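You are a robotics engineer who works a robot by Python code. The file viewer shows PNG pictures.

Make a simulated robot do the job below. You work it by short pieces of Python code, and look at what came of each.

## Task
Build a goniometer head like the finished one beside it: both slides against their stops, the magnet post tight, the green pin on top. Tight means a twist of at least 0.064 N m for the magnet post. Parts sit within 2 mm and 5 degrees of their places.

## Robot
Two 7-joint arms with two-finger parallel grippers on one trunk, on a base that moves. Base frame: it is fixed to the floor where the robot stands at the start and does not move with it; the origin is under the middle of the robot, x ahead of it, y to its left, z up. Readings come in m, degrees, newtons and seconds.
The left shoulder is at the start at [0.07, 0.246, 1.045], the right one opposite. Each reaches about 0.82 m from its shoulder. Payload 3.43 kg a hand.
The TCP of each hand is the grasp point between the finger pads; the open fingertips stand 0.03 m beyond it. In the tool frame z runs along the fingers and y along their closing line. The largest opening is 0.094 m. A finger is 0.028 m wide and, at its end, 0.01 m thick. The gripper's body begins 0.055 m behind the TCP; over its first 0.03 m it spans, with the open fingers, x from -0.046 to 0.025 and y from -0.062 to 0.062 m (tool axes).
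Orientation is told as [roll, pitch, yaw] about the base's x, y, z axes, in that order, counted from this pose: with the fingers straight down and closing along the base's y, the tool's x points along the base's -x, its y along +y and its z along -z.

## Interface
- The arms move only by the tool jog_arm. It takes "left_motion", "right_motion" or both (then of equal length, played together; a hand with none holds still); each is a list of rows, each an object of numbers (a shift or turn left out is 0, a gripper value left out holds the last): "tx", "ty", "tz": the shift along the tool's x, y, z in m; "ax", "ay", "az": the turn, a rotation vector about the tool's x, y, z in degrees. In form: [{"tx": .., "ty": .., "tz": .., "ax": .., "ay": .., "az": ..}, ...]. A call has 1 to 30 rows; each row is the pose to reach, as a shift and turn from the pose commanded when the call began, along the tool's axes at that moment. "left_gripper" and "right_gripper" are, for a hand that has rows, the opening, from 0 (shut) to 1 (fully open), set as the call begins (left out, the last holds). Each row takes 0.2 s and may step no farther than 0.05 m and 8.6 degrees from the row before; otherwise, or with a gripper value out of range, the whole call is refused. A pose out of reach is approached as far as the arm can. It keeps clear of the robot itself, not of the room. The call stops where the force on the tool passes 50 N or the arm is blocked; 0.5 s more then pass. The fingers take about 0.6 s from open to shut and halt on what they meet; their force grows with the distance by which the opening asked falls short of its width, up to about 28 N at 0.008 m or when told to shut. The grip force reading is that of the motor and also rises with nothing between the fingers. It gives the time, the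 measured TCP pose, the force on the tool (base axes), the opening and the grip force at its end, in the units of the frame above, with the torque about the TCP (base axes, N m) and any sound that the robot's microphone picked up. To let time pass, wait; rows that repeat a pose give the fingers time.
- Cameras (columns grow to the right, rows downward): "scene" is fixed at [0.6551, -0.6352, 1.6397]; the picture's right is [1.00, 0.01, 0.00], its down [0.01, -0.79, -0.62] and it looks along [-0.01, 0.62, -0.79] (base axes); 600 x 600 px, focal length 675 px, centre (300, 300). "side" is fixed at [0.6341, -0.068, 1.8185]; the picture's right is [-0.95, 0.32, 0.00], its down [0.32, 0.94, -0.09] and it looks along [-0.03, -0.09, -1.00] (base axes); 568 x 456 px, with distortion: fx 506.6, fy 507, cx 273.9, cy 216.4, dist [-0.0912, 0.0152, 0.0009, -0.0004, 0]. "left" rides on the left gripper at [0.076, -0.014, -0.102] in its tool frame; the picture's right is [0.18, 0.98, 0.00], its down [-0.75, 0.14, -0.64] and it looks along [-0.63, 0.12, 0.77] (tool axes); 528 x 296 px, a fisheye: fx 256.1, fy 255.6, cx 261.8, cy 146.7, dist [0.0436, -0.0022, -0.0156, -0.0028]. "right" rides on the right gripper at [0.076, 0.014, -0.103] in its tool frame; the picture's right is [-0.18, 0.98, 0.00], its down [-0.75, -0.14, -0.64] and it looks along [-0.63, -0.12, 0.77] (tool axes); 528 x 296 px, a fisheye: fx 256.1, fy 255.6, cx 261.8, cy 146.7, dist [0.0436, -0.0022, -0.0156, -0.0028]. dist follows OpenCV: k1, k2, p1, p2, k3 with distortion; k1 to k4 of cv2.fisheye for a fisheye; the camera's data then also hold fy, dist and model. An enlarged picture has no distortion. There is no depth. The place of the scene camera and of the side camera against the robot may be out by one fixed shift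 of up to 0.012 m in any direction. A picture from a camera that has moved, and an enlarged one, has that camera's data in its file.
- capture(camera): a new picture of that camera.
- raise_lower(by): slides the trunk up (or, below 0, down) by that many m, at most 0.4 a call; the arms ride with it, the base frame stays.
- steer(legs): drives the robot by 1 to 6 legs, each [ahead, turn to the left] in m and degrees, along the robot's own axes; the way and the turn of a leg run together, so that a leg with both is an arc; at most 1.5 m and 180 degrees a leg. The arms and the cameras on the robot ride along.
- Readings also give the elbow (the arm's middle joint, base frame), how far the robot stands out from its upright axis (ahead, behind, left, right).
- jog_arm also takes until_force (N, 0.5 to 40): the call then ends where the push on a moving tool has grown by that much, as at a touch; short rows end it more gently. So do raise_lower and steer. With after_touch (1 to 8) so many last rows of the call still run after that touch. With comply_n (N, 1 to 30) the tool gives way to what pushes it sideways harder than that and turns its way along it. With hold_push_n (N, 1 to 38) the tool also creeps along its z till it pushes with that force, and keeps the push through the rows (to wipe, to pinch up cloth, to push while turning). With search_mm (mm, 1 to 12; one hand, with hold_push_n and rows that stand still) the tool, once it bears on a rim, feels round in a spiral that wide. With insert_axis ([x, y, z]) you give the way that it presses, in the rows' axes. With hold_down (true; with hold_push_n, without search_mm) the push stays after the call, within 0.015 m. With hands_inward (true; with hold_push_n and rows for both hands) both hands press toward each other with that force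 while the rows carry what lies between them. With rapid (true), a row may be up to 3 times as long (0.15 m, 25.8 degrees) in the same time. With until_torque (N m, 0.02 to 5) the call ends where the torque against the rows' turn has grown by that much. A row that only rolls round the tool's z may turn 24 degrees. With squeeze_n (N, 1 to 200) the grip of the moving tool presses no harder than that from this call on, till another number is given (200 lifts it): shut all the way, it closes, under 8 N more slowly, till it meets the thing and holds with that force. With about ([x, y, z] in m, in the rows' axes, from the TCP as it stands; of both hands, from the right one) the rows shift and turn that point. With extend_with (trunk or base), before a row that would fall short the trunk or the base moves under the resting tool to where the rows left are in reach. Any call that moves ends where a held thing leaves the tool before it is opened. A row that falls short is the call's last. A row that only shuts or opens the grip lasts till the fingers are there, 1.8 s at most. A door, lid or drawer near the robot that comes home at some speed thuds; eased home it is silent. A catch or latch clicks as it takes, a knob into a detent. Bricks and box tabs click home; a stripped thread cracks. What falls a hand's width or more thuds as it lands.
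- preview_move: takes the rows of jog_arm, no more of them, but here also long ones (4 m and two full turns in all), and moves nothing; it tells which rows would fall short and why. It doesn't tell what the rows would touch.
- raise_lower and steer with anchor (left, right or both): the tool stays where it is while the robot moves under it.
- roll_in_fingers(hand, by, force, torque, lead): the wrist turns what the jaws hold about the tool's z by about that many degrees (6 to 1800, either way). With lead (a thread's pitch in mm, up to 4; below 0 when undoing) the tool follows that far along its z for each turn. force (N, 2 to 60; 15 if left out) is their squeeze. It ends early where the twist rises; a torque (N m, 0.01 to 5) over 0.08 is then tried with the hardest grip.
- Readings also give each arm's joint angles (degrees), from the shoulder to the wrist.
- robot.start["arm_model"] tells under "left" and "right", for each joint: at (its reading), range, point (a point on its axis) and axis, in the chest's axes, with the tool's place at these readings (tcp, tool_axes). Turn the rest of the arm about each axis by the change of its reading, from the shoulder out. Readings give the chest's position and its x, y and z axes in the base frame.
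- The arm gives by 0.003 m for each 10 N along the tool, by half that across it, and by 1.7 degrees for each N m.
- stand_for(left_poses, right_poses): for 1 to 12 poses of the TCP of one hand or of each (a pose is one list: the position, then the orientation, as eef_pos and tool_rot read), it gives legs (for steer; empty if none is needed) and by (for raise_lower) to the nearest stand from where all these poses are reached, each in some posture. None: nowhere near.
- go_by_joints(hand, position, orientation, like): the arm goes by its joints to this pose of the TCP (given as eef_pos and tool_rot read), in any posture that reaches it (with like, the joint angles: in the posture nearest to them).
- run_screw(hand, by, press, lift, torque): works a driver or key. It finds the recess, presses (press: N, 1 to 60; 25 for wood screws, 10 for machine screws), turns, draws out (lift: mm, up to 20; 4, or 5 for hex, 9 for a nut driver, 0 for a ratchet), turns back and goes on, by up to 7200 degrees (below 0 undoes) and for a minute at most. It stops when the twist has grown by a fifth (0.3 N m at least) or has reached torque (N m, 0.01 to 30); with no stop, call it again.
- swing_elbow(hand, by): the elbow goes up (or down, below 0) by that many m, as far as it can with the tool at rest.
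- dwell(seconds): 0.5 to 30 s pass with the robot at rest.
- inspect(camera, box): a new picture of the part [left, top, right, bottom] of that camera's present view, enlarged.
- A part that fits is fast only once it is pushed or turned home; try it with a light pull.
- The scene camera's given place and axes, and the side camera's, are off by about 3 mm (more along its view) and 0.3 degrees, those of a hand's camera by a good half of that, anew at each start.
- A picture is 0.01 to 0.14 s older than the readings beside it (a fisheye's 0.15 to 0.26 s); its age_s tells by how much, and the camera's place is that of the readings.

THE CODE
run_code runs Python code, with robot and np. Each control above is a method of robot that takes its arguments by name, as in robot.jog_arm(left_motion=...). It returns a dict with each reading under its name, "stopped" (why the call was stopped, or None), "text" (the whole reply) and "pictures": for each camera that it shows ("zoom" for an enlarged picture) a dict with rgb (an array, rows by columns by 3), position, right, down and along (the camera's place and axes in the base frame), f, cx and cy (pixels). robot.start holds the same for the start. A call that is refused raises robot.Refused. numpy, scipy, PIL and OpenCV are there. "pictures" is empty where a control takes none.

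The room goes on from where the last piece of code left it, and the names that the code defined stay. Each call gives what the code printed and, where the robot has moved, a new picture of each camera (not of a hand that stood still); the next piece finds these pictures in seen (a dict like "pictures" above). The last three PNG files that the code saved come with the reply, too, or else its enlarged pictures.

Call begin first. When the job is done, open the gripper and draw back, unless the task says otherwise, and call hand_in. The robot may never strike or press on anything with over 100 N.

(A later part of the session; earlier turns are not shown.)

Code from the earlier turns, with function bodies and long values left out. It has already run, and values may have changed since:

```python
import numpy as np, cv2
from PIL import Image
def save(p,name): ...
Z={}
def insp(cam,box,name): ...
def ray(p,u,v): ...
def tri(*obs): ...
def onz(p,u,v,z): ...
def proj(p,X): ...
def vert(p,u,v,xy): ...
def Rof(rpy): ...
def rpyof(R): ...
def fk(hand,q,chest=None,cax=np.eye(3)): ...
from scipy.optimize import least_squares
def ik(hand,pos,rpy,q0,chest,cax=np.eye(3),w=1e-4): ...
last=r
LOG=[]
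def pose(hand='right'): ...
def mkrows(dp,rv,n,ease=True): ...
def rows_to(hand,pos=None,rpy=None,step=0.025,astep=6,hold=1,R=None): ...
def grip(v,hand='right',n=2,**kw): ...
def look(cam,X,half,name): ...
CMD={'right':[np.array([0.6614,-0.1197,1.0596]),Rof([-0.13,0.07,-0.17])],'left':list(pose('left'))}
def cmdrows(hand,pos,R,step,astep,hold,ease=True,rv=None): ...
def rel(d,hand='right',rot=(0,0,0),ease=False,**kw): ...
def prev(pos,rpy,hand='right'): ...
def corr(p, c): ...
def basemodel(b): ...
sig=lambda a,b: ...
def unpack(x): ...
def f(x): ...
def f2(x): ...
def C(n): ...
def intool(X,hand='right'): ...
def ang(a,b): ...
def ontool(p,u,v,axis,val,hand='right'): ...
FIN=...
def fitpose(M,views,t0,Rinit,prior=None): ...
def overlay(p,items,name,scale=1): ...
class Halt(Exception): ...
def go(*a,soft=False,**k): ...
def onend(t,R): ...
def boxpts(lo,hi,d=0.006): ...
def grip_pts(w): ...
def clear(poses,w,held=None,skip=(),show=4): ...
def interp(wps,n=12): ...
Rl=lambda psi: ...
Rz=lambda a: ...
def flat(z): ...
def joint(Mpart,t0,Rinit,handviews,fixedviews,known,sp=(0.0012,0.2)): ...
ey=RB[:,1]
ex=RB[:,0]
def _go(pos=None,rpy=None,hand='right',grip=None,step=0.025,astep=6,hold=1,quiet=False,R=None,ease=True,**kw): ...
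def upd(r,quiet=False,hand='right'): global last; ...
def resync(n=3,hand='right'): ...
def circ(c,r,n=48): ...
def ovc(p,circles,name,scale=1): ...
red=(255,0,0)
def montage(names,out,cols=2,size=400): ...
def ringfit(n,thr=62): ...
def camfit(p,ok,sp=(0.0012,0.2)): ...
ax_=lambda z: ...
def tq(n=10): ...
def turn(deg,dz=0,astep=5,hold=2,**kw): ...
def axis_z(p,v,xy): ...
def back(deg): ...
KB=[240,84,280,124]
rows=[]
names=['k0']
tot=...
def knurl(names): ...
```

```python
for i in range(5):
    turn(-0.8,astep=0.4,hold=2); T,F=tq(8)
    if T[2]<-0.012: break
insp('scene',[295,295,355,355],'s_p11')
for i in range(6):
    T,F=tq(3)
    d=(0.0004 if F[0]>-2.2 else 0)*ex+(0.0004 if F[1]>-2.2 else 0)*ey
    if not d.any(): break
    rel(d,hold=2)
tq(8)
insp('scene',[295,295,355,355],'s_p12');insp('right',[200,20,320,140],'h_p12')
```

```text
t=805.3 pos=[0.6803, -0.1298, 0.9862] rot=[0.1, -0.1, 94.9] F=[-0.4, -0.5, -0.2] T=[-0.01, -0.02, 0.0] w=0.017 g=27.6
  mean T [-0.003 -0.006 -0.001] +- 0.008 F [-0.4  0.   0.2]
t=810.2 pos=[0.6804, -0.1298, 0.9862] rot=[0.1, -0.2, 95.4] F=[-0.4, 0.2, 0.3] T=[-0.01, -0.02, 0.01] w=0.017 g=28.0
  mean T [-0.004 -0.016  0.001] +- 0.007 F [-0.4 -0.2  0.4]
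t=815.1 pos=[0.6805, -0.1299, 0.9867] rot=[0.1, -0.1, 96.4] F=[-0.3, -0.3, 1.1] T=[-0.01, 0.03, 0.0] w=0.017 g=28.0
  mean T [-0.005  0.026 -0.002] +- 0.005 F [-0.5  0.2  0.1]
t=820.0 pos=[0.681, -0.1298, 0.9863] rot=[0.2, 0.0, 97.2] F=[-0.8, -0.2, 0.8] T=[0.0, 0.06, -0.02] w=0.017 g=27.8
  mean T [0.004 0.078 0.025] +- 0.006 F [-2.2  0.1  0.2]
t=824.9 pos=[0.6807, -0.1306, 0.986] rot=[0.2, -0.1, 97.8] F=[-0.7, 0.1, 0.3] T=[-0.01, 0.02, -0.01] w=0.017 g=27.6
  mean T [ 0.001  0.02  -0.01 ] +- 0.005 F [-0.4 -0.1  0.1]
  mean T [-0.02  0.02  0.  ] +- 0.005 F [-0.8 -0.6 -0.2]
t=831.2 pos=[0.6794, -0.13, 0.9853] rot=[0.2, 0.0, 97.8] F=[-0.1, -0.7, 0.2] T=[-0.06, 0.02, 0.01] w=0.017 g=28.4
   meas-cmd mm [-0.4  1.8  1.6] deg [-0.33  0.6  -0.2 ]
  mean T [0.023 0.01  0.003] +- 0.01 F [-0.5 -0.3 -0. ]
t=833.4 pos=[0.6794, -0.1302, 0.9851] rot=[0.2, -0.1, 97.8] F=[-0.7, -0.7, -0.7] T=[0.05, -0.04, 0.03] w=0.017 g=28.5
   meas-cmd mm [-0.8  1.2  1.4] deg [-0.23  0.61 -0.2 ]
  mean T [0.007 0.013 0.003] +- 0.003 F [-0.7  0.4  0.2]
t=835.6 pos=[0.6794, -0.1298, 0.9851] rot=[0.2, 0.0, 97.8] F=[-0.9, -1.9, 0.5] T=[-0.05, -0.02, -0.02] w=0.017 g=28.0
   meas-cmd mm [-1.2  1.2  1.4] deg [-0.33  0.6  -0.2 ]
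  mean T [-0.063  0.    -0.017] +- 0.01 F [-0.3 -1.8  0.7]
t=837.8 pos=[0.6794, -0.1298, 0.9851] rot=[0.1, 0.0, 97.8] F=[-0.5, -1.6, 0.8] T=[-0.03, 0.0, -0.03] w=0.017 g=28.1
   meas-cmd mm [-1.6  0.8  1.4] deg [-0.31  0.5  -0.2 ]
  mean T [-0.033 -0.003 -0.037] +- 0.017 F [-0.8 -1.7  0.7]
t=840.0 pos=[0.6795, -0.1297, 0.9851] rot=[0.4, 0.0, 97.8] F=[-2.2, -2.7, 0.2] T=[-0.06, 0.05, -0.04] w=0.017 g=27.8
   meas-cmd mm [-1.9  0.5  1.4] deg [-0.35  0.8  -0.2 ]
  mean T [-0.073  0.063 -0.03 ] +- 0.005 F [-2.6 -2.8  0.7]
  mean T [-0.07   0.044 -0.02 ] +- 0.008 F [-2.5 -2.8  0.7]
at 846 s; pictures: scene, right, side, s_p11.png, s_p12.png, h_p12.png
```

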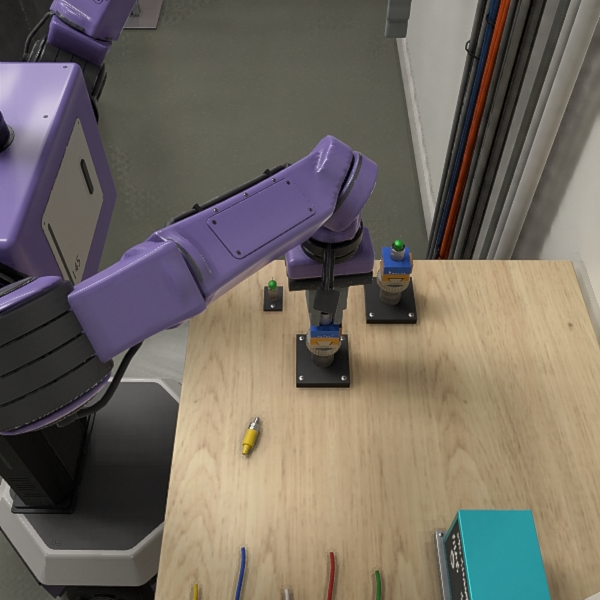

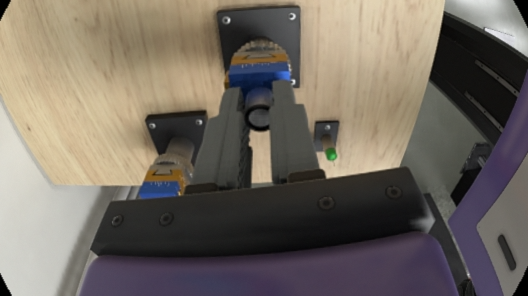

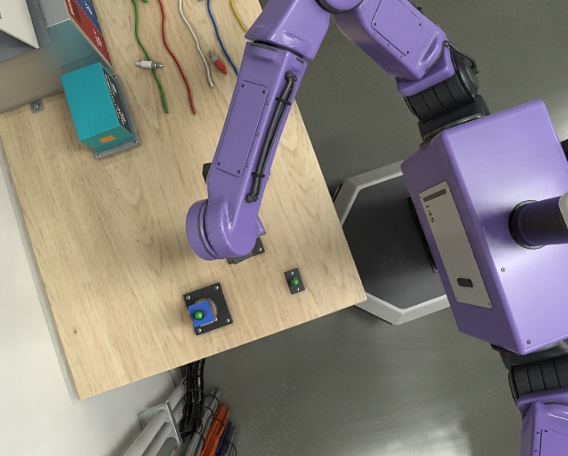

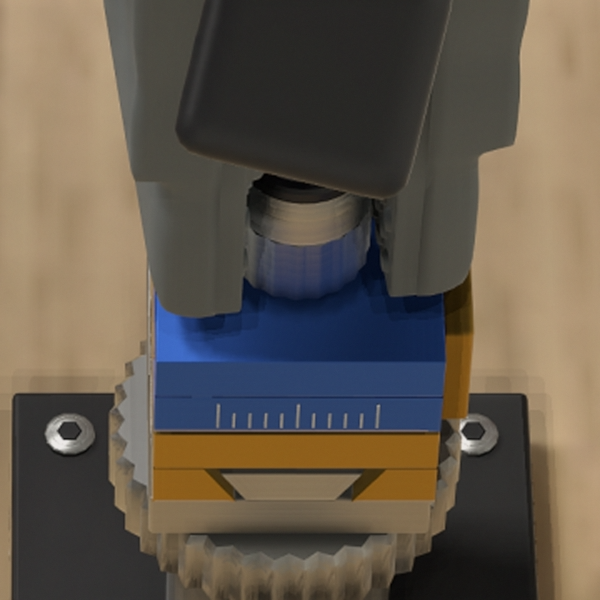

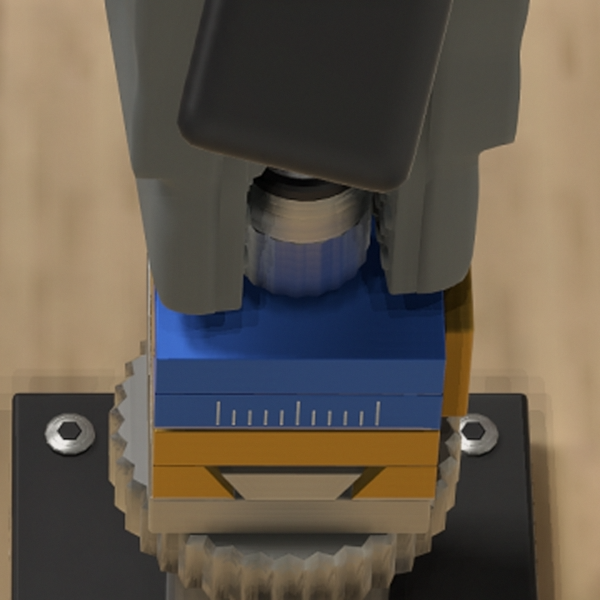

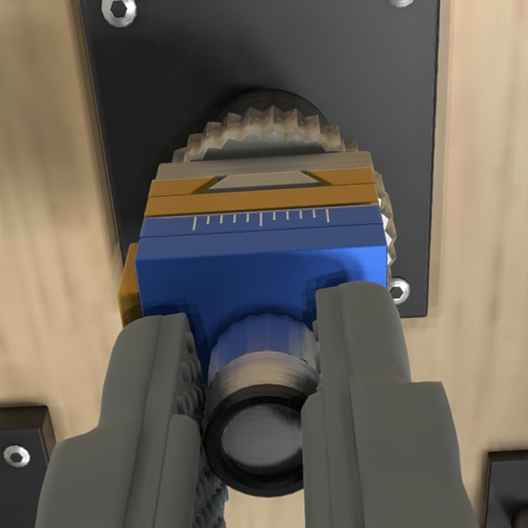

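```python
grip(0.17,n=3); grip(0.22,n=2); grip(0.32,n=2)
rel([0,0,0.04],step=0.005)
go([0.66,-0.22,1.06],[0,0,20])
upd(robot.swing_elbow(hand='right',by=-0.1)); print(last['right_elbow'])
insp('scene',[295,295,355,355],'s_q0')
insp('scene',[250,267,296,313],'s_pin'); insp('side',[270,262,320,302],'t_pin')
```

```text
t=846.4 pos=[0.6793, -0.1295, 0.9851] rot=[0.1, 0.1, 98.3] F=[-2.6, -1.9, 0.0] T=[-0.05, 0.03, 0.0] w=0.0176 g=3.9
t=847.2 pos=[0.6808, -0.129, 0.9848] rot=[0.0, 0.1, 97.8] F=[-0.2, -0.1, -0.1] T=[-0.01, -0.01, 0.02] w=0.0205 g=0.2
t=848.0 pos=[0.681, -0.1275, 0.9869] rot=[0.1, 0.1, 98.3] F=[-1.2, 0.7, -1.0] T=[0.02, 0.0, 0.02] w=0.0306 g=0.0
t=850.2 pos=[0.6819, -0.1284, 1.0261] rot=[0.0, 0.1, 98.3] F=[0.6, 0.1, 0.3] T=[0.03, -0.02, -0.01] w=0.0306 g=0.1
   meas-cmd mm [0.5 1.8 2.4] deg [-0.4   0.39  0.3 ]
t=853.5 pos=[0.6605, -0.217, 1.0629] rot=[0.0, 0.3, 19.9] F=[-0.7, 0.8, -0.1] T=[-0.02, 0.03, 0.01] w=0.0306 g=0.1
   meas-cmd mm [0.5 3.  2.9] deg [-0.1   0.28 -0.1 ]
t=855.1 pos=[0.6604, -0.2173, 1.0632] rot=[-0.1, 0.3, 19.9] F=[-0.2, 0.2, 0.4] T=[0.05, 0.01, 0.02] w=0.0306 g=0.2
[0.458, -0.46, 1.1542]
at 855 s; pictures: scene, right, side, s_q0.png, s_pin.png, t_pin.png
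```

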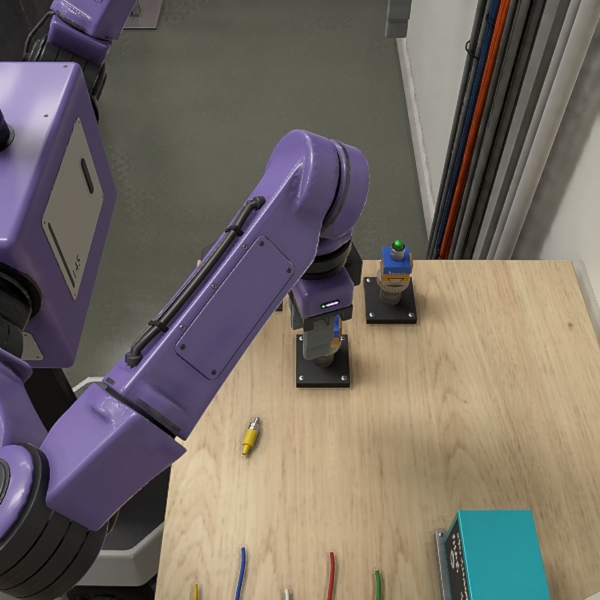

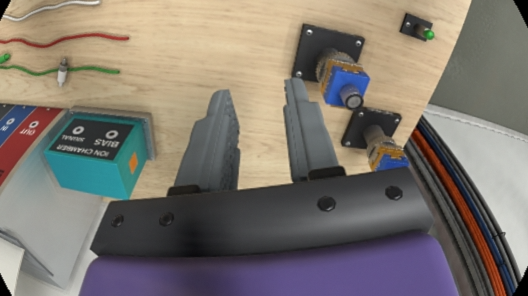

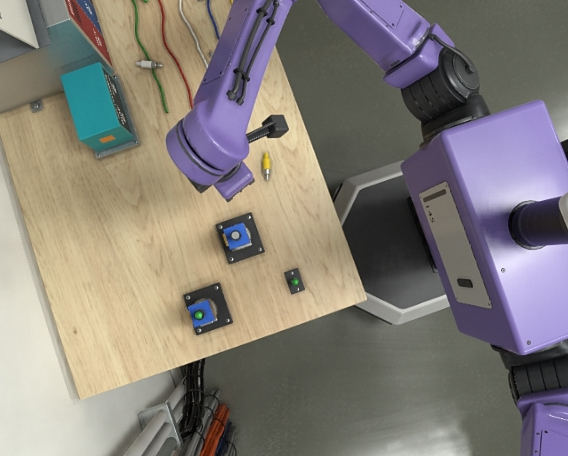

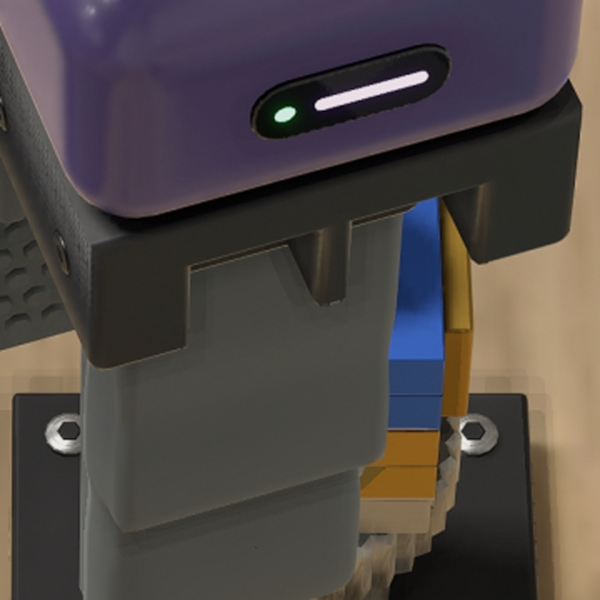

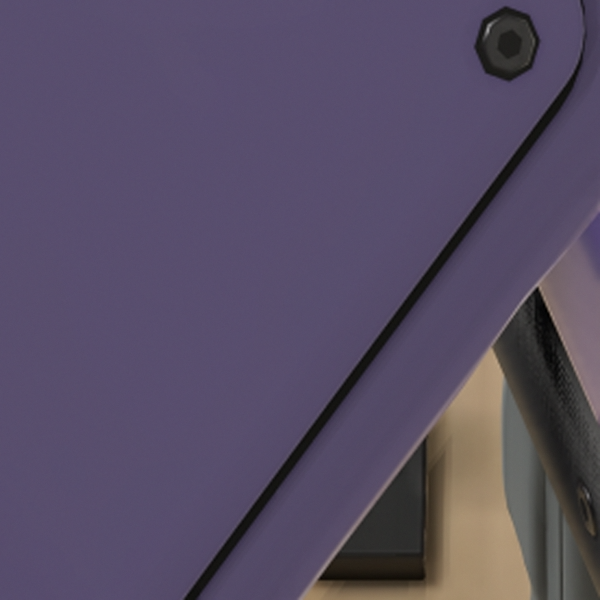

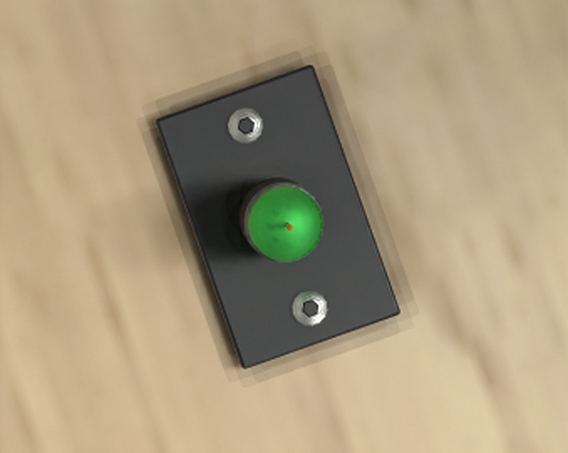

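```python
resync(2)
ptip,_=tri((C('s_or'),104,223),(C('t_pin'),289,227)); print(ptip,_)
def axis_z(p,v,xy,lo=0.85,hi=1.0):
    zs=np.arange(lo,hi,0.0001); vv=proj(p,np.c_[np.full(len(zs),xy[0]),np.full(len(zs),xy[1]),zs])[:,1]; return round(zs[np.argmin(abs(vv-v))],4)
S=C('s_or'); xy=ptip[:2]
print('green far top edge',axis_z(S,240,xy+[0,0.006]),'green near bottom',axis_z(S,297,xy-[0,0.006]),'holder near bottom',axis_z(S,365,xy-[0,0.0065]))
S=C('s_fin2'); xy=FIN[4][:2]
print('pattern: tip',axis_z(S,106,xy),'green far top',axis_z(S,145,xy+[0,0.006]),'ring near',axis_z(S,264,xy-[0,0.0088]))
go([0.62,-0.08,1.05],[0,0,-40],grip=0.28)
go([ptip[0],ptip[1],1.02],[0,0,-90]); upd(robot.swing_elbow(hand='right',by=0.1)); print(last['right_elbow'],last['right_joint angles'])
go([ptip[0],ptip[1],0.945],step=0.008,until_force=3)
c=look('right',ptip-[0,0,0.015],40,'h_q0')
look('scene',ptip-[0,0,0.005],30,'s_q1')
ovc(C(c),[([ptip[0],ptip[1],0.891],0.006,red),([ptip[0],ptip[1],0.881],0.006,red),(ptip,0.0005,red)],'a')
```

```text
resync [0.4988 2.3846 2.6649] [-0.2512  0.3335  0.1003]
[ 0.609  -0.0216  0.9027] [0.0001, 0.0001]
green far top edge 0.8892 green near bottom 0.8823 holder near bottom 0.8565
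pattern: tip 0.9927 green far top 0.9789 ring near 0.9717
t=857.7 pos=[0.6199, -0.08, 1.0501] rot=[0.0, 0.2, -40.0] F=[0.0, 0.2, 0.1] T=[0.0, 0.0, 0.0] w=0.0264 g=0.1
   meas-cmd mm [-0.1  0.   0.1] deg [0.13 0.15 0.  ]
t=860.1 pos=[0.6094, -0.0226, 1.0203] rot=[-0.3, -0.3, -89.9] F=[0.7, 0.4, 0.3] T=[-0.01, 0.0, -0.05] w=0.0264 g=0.0
   meas-cmd mm [ 0.4 -1.   0.3] deg [-0.3  0.3  0.1]
t=861.3 pos=[0.6109, -0.0222, 1.0209] rot=[-0.2, -0.1, -89.9] F=[0.9, 0.4, 0.4] T=[0.01, -0.02, -0.02] w=0.0264 g=0.1
   | right hand out of reach, approached as far as the arm can: row 1
[0.3731, -0.2314, 1.3246] [169.1, 0.5, 39.0, 107.1, 13.7, -76.8, 153.4]
t=864.9 pos=[0.6089, -0.0235, 0.9462] rot=[-0.2, -0.2, -89.9] F=[-0.3, 0.5, 0.0] T=[-0.02, -0.03, -0.01] w=0.0264 g=0.0
   meas-cmd mm [-0.1 -1.9  1.2] deg [-0.2  0.2  0.1]
at 865 s; pictures: scene, right, side, h_q0.png, s_q1.png, a.png
```

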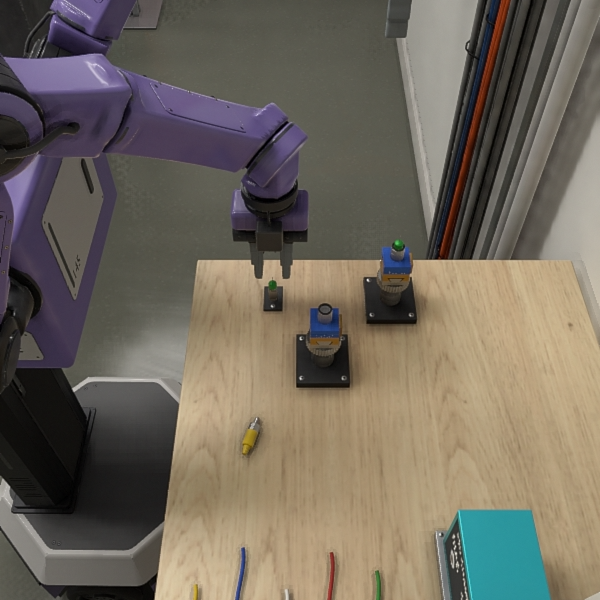

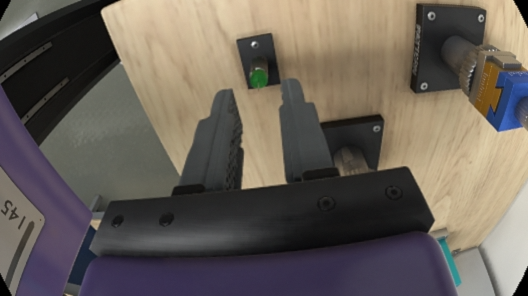

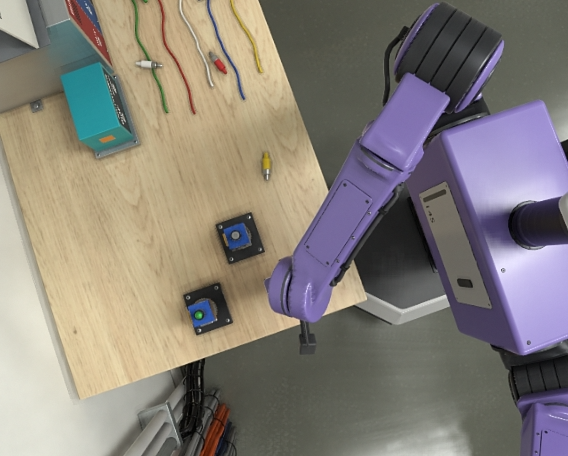

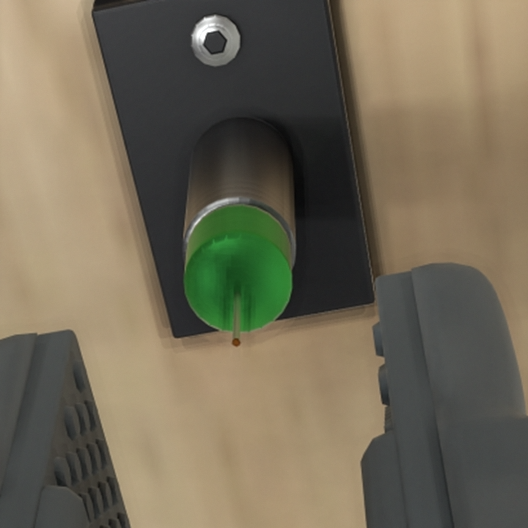

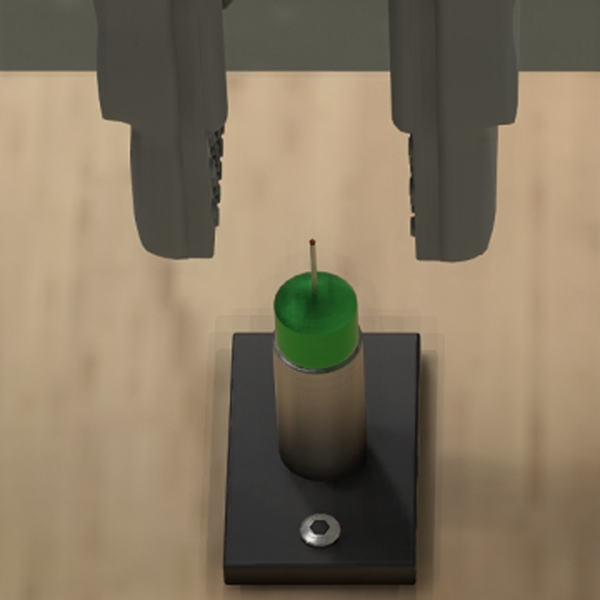

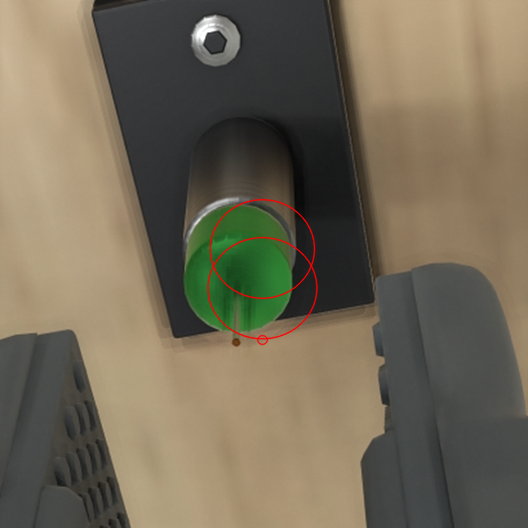

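```python
print(intool(onz(C('h_q0'),236,342,0.9027)))
rel([-0.0018,0.0008,0],hold=2)
go(np.r_[CMD['right'][0][:2],0.9175],step=0.003,until_force=2.5,hold=3)
c=insp('right',[228,58,298,128],'h_q1'); s_=insp('scene',[250,265,296,311],'s_q2')
print(intool(ptip))
```

```text
[ 0.0023 -0.0025  0.0435]
t=865.6 pos=[0.6064, -0.0209, 0.9462] rot=[-0.2, -0.1, -89.9] F=[-0.7, 0.3, -0.3] T=[0.01, -0.03, 0.0] w=0.0264 g=0.0
   meas-cmd mm [-0.8 -0.1  1.2] deg [-0.1  0.2  0.1]
t=868.4 pos=[0.6078, -0.0202, 0.9177] rot=[-0.2, -0.2, -89.9] F=[0.3, -0.5, 0.1] T=[-0.02, -0.03, -0.02] w=0.0264 g=0.1
   meas-cmd mm [0.6 0.6 0.2] deg [-0.2  0.2  0.1]
[-0.0013  0.0012  0.015 ]
at 868 s; pictures: scene, right, side, h_q1.png, s_q2.png
```

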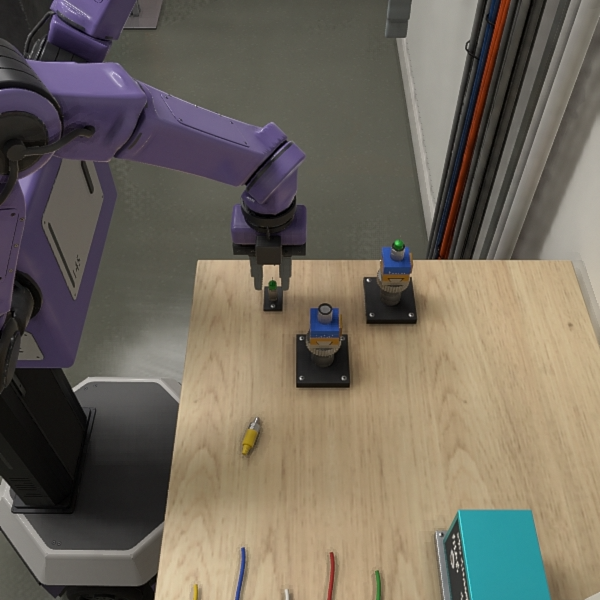

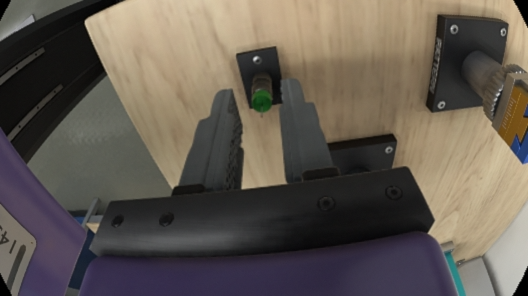

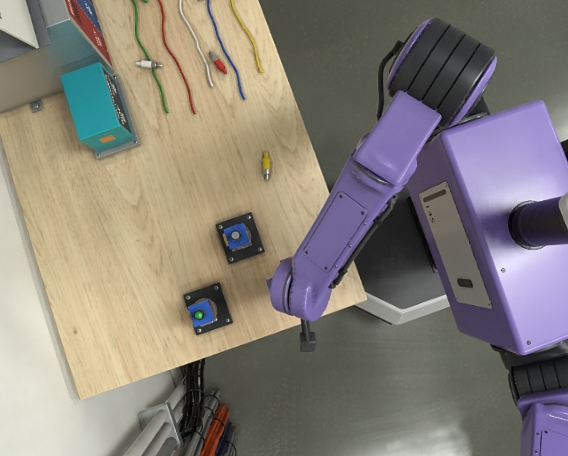

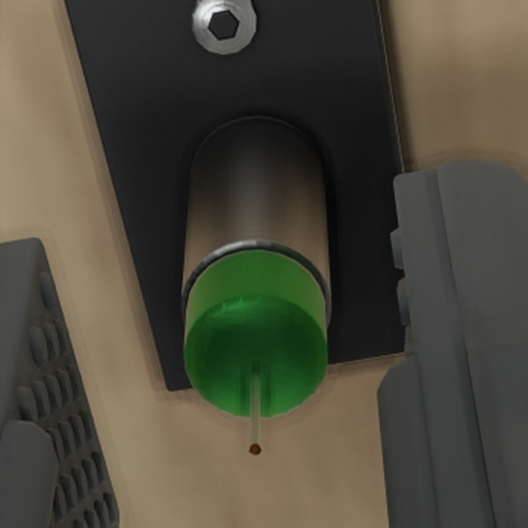

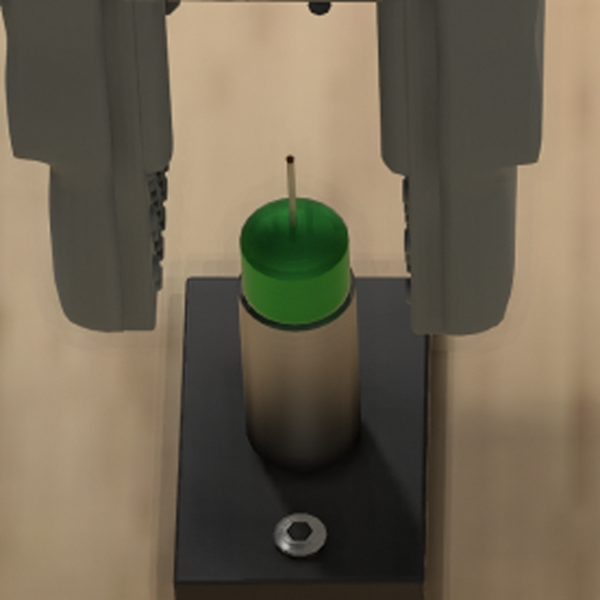

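```python
def ony(p,u,v,y):
    o,d=ray(p,u,v);return o+d*(y-o[1])/d[1]
a=ony(C('s_p7'),220,405,-0.1311-0.013);b=ony(C('s_p7'),372,406,-0.1311-0.013); print('cal tips z',a,b,' TCP z ~0.9863')
zc=0.9863-(a[2]+b[2])/2; print(zc)
S=C('s_q2');H=C('h_q1'); pp,RR=pose()
def g(x):
    t=x; q=dict(H); q['position']=H['position']+(t-pp)
    res=[proj(q,ptip)[0]-[255,449]]
    pts=np.array([t+RR@[-0.013,s*0.0143,zc] for s in (-1,1)])
    res.append((proj(S,pts)-[[155,329],[412,333]]).ravel())
    return np.concatenate(res)
s=least_squares(g,pp,x_scale=0.001); print('TCP',s.x,s.fun.round(1),'pin in tool',(ptip-s.x)@RR)
print('pin tip seen',proj(S,ptip))
xy=ptip[:2]
print('green top near/far',axis_z(S,280,xy-[0,0.006]),axis_z(S,197,xy+[0,0.006]),'green bottom',axis_z(S,323,xy-[0,0.006]),'rim',axis_z(S,331,xy-[0,0.0065]))
```

```text
cal tips z [ 0.6707 -0.1441  0.956 ] [ 0.6896 -0.1441  0.9561]  TCP z ~0.9863
0.030230276364658915
TCP [ 0.6084 -0.02    0.9174] [ 1.7 -0.2 -1.1  1.   3.5 -0.7] pin in tool [-0.0015  0.0006  0.0147]
pin tip seen [[290.0572 158.679 ]]
green top near/far 0.8892 0.889 green bottom 0.8817 rim 0.8809
at 868 s; pictures: none, as the robot has not moved
```

```python
rel([0.0006,-0.0012,-0.004],step=0.001,hold=4,until_force=2.5)
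grip(0.17,n=3)
insp('scene',[250,265,296,311],'s_q3')
grip(0.0,n=7,squeeze_n=14)
tq(3)
insp('scene',[250,265,296,311],'s_q4'); insp('right',[228,58,298,128],'h_q4')
```

```text
t=870.4 pos=[0.6077, -0.0222, 0.9144] rot=[-0.2, -0.1, -89.9] F=[-0.8, -0.4, 0.2] T=[0.01, 0.0, -0.01] w=0.0264 g=0.1
   meas-cmd mm [-0.1 -0.2  0.9] deg [-0.1  0.2  0.1]
t=871.4 pos=[0.6072, -0.0221, 0.9142] rot=[-0.2, -0.2, -90.3] F=[-0.2, 0.5, 0.5] T=[0.03, 0.0, -0.01] w=0.0157 g=0.1
t=873.2 pos=[0.6073, -0.0215, 0.9175] rot=[-0.2, -0.1, -89.9] F=[-10.4, -2.8, 23.6] T=[-0.08, 0.72, 0.04] w=0.0122 g=14.4
   | stops so far: 1, the hardest at 61 N | stopped (right hand): the force on the tool passed its limit at 61 N (the readings are from after the stop); the commanded pose is now the measured one
   | stops so far: 1, the hardest at 61 N
  mean T [0.06  0.463 0.01 ] +- 0.009 F [-8.6 -0.4 11.7]
at 875 s; hardest force stop 61 N; pictures: scene, right, side, s_q3.png, s_q4.png, h_q4.png
```

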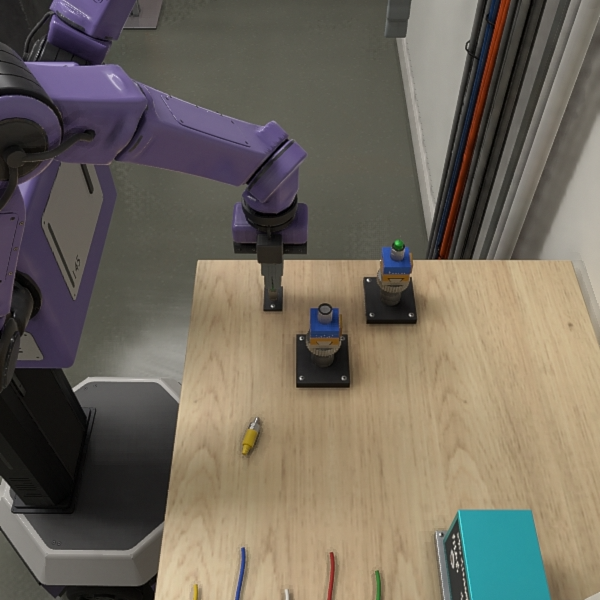

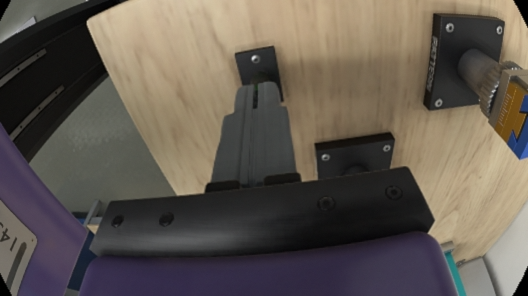

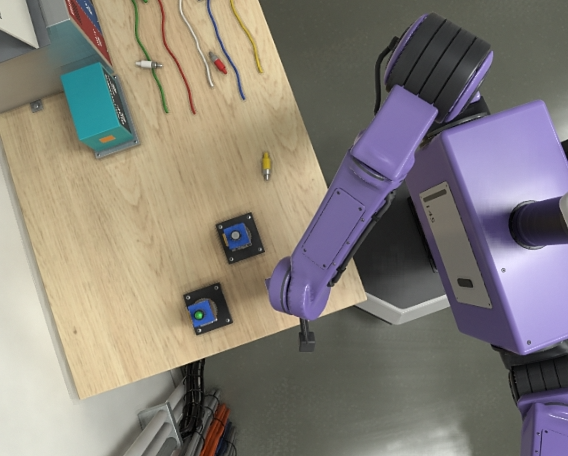

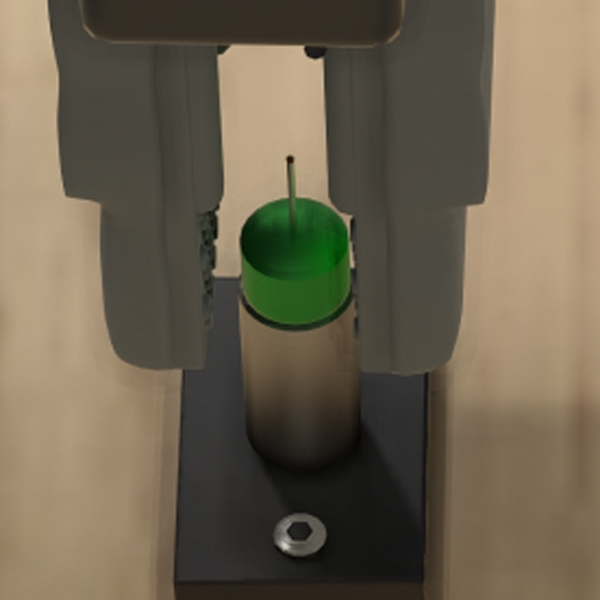

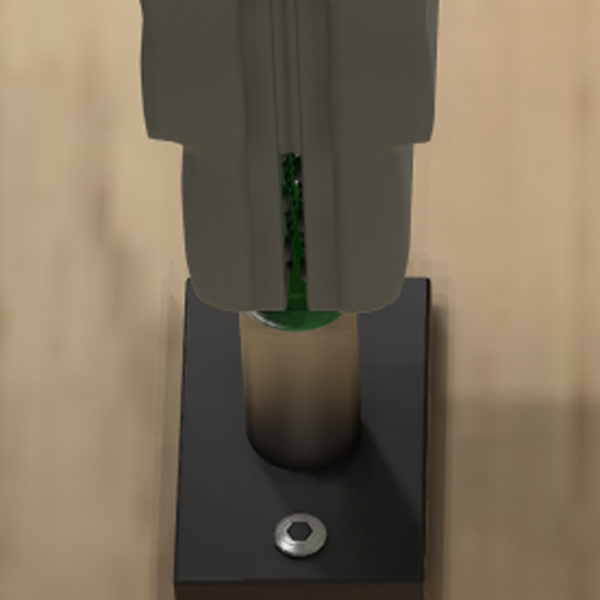

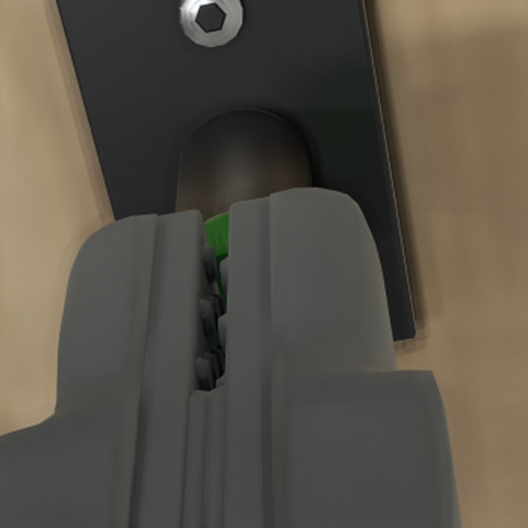

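```python
for l in LOG[-6:]: print(l['clock'],l['right_eef_pos'],l['right_tool_rot'],l['right_wrist_force'],l['right_torque'],l['right_width'],l['right_grasp_force'],l['right_joint angles'],l['chest position'])
print(LOG[-4]['text'])
insp('scene',[259,275,287,303],'a'); insp('right',[240,70,280,110],'b'); insp('left',[0,0,200,150],'c')
```

```text
870.4 [0.6077, -0.0222, 0.9144] [-0.2, -0.1, -89.9] [-0.8, -0.4, 0.2] [0.01, 0.0, -0.01] 0.0264 0.1 [161.1, -5.7, 36.6, 114.5, 5.6, -55.5, 147.4] [0.2246, 0.0009, 1.0448]
871.4 [0.6072, -0.0221, 0.9142] [-0.2, -0.2, -90.3] [-0.2, 0.5, 0.5] [0.03, 0.0, -0.01] 0.0157 0.1 [161.3, -5.9, 36.6, 114.6, 5.8, -55.4, 147.7] [0.2246, 0.0009, 1.0448]
873.2 [0.6073, -0.0215, 0.9175] [-0.2, -0.1, -89.9] [-10.4, -2.8, 23.6] [-0.08, 0.72, 0.04] 0.0122 14.4 [161.3, -5.6, 36.7, 114.0, 6.1, -56.3, 147.6] [0.2241, 0.0009, 1.0447]
873.7 [0.6086, -0.0208, 0.9208] [-0.2, 0.1, -90.1] [-4.8, -0.4, 18.5] [0.11, 0.33, -0.01] 0.0062 2.1 [161.6, -5.2, 36.8, 114.1, 6.2, -56.5, 147.6] [0.2244, 0.001, 1.0448]
874.5 [0.6087, -0.021, 0.921] [-0.1, 0.4, -90.0] [-8.7, 0.5, 8.9] [0.04, 0.48, 0.03] 0.0008 28.4 [161.7, -5.1, 36.8, 114.2, 6.3, -56.4, 147.5] [0.2243, 0.0008, 1.0447]
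875.0 [0.6086, -0.0198, 0.9211] [-0.3, 0.4, -89.9] [-12.3, -1.2, 7.6] [0.03, 0.58, 0.01] 0.0007 28.6 [161.7, -5.0, 36.8, 114.0, 6.5, -56.8, 147.5] [0.2243, 0.0008, 1.0447]
clock: 873.2
left_eef_pos: [0.7718, 0.2667, 1.1626]
left_tool_rot: [-0.1, 0.0, 0.2]
left_wrist_force: [-0.5, 0.3, -0.5]
left_mean force: [-0.11, -0.08, 0.13]
left_torque: [0.05, 0.0, 0.01]
left_width: 0.0941
left_grasp_force: 0.1
left_joint angles: [149.2, 21.6, 33.7, 60.6, 9.7, -124.4, 59.3]
left_elbow: [0.4548, 0.3381, 1.2685]
right_eef_pos: [0.6073, -0.0215, 0.9175]
right_tool_rot: [-0.2, -0.1, -89.9]
right_wrist_force: [-10.4, -2.8, 23.6]
right_mean force: [0.66, 0.09, 5.36]
right_torque: [-0.08, 0.72, 0.04]
right_width: 0.0122
right_grasp_force: 14.4
right_joint angles: [161.3, -5.6, 36.7, 114.0, 6.1, -56.3, 147.6]
right_elbow: [0.411, -0.2, 1.3081]
right joints allow a turn about the tool's z of: [40.0, -360.0]
trunk travel left (down, up): [-0.626, 0.214]
robot x, y, heading: [0.2248, 0.0015, 0.4]
stands out: [0.607, 0.272, 0.412, 0.309]
chest position: [0.2241, 0.0009, 1.0447]
chest axes: [[1.0, 0.0025, 0.001], [-0.0025, 1.0, -0.0001], [-0.001, 0.0001, 1.0]]
at 875 s; pictures: a.png, b.png, c.png
```

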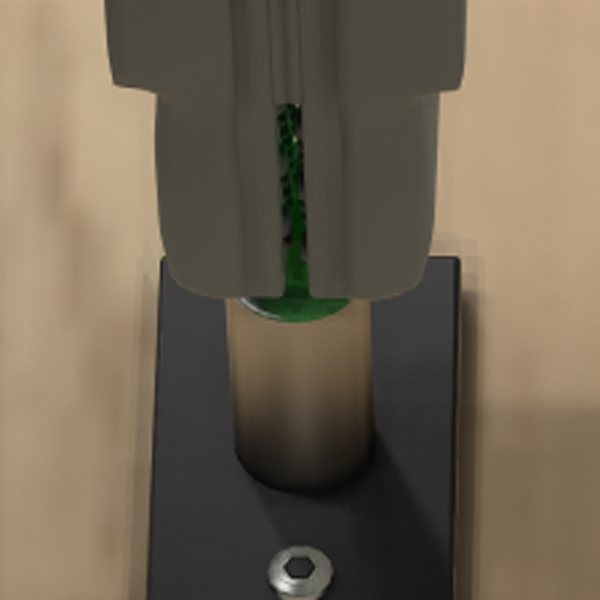

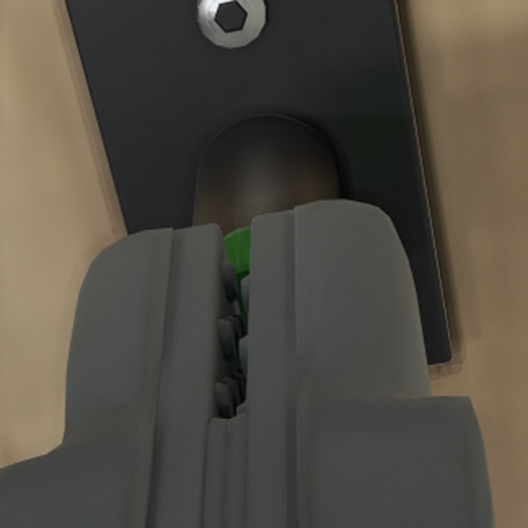

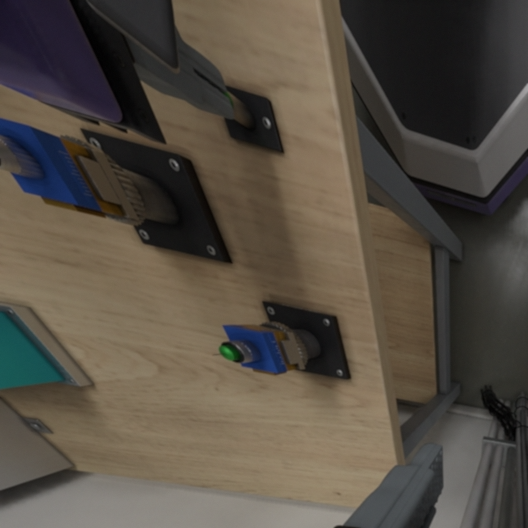

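```python
def nudge(d,hold=3,**kw):
    R=pose()[1]; dt=R.T@np.array(d,float)
    return upd(robot.jog_arm(right_motion=[dict(tx=float(dt[0]),ty=float(dt[1]),tz=float(dt[2]))]*(1+hold),**kw))
for i in range(7):
    F=np.array(last['right_wrist_force'])
    if np.linalg.norm(F)<2.5: break
    d=np.clip(F*np.array([0.00009,0.00009,0.00018]),-0.001,0.001)
    r=nudge(d)
    if r['stopped']: break
insp('scene',[259,275,287,303],'a'); insp('right',[240,70,280,110],'b')
```

```text
t=876.4 pos=[0.6084, -0.0195, 0.9215] rot=[-0.2, 0.4, -89.9] F=[-9.5, 0.2, 7.6] T=[0.05, 0.53, 0.0] w=0.0007 g=27.4
   | stops so far: 1, the hardest at 61 N
t=877.8 pos=[0.6074, -0.0212, 0.9223] rot=[-0.1, 0.4, -89.9] F=[-8.4, -0.6, 7.9] T=[0.06, 0.47, 0.03] w=0.0008 g=28.1
   | stops so far: 1, the hardest at 61 N
t=879.2 pos=[0.6074, -0.0201, 0.9229] rot=[0.0, 0.4, -89.9] F=[-6.8, -0.2, 8.0] T=[0.06, 0.36, 0.02] w=0.0008 g=27.3
   | stops so far: 1, the hardest at 61 N
t=880.6 pos=[0.6066, -0.0209, 0.925] rot=[-0.1, 0.4, -89.9] F=[-7.7, 0.1, 7.9] T=[-0.01, 0.32, 0.0] w=0.0008 g=28.2
   | stops so far: 1, the hardest at 61 N
t=882.0 pos=[0.6059, -0.0216, 0.9277] rot=[0.0, 0.4, -89.9] F=[-6.3, -0.7, 7.1] T=[0.05, 0.32, -0.02] w=0.0009 g=27.2
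   | stops so far: 1, the hardest at 61 N
t=883.4 pos=[0.6068, -0.0223, 0.9278] rot=[-0.1, 0.4, -89.9] F=[-7.2, -0.7, 7.3] T=[-0.01, 0.35, -0.03] w=0.0008 g=28.6
   | stops so far: 1, the hardest at 61 N
t=884.3 pos=[0.6047, -0.0216, 0.9285] rot=[-0.2, 0.4, -89.9] F=[-0.3, 0.4, 3.1] T=[0.0, 0.0, 0.01] w=0.0 g=26.8
   | stops so far: 1, the hardest at 61 N
at 884 s; pictures: scene, right, side, a.png, b.png
```

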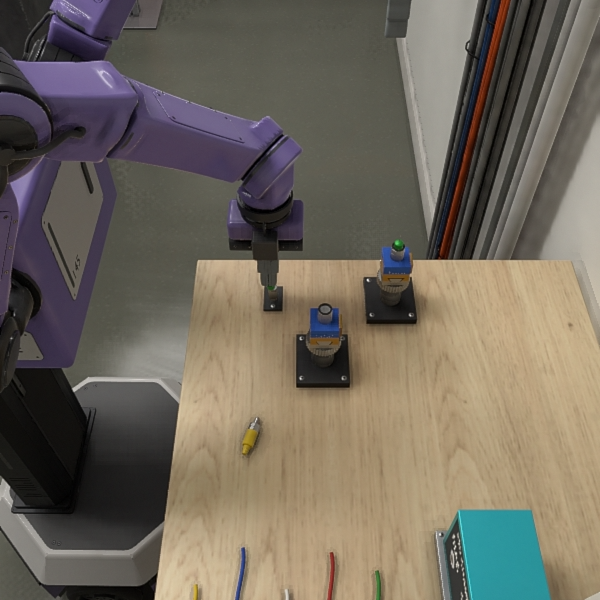

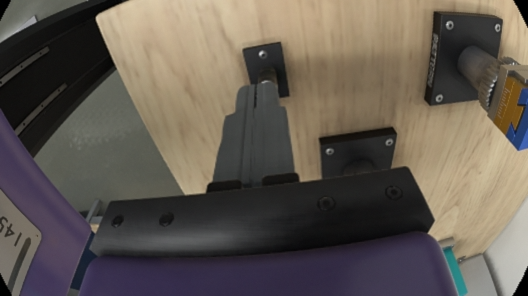

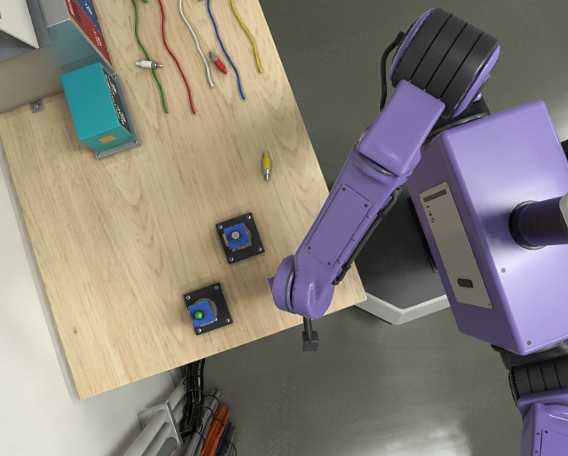

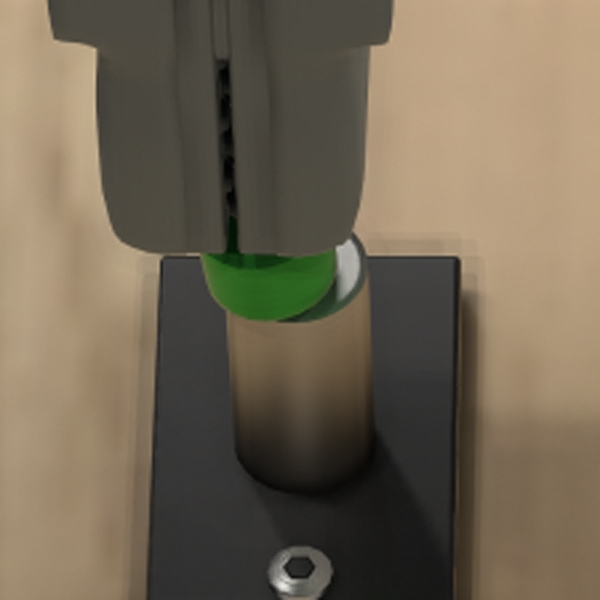

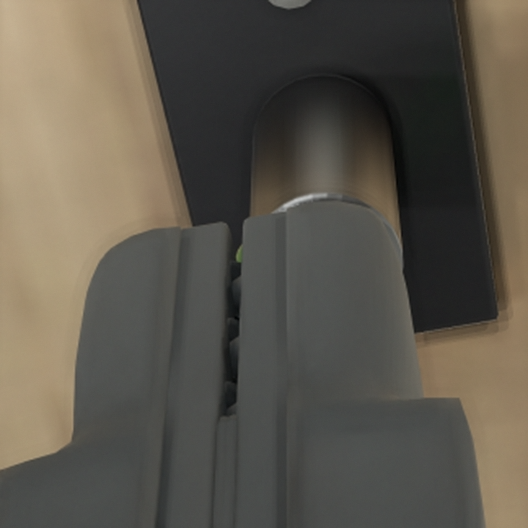

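```python
for i in range(3): nudge([0.001,0,0.0001],hold=2)
insp('scene',[259,275,287,303],'a')
grip(0.10,n=3,squeeze_n=200); grip(0.28,n=3)
insp('scene',[250,265,296,311],'s_q5'); insp('right',[228,50,298,120],'h_q5')
```

```text
t=885.0 pos=[0.6051, -0.0215, 0.9281] rot=[-0.3, 0.4, -89.9] F=[-0.5, 0.4, 2.7] T=[0.02, -0.03, 0.0] w=0.0 g=26.6
   | stops so far: 1, the hardest at 61 N
t=885.7 pos=[0.6051, -0.0215, 0.9282] rot=[-0.4, 0.3, -90.0] F=[-0.1, 0.4, 2.9] T=[-0.04, 0.02, -0.02] w=0.0 g=26.8
   | stops so far: 1, the hardest at 61 N
t=887.1 pos=[0.6065, -0.0214, 0.9276] rot=[-0.2, 0.4, -90.0] F=[-0.3, 0.0, 4.2] T=[-0.08, 0.03, 0.02] w=0.0 g=27.1
   | stops so far: 1, the hardest at 61 N
t=888.2 pos=[0.6067, -0.0213, 0.9277] rot=[-0.2, 0.3, -90.0] F=[0.5, 0.1, -0.1] T=[-0.01, -0.02, -0.01] w=0.0098 g=0.0
   | stops so far: 1, the hardest at 61 N
t=889.2 pos=[0.6068, -0.0212, 0.9276] rot=[-0.2, 0.3, -90.0] F=[0.0, 0.6, 1.1] T=[-0.02, 0.03, -0.03] w=0.0259 g=0.0
   | stops so far: 1, the hardest at 61 N
at 889 s; pictures: scene, right, side, a.png, s_q5.png, h_q5.png
```

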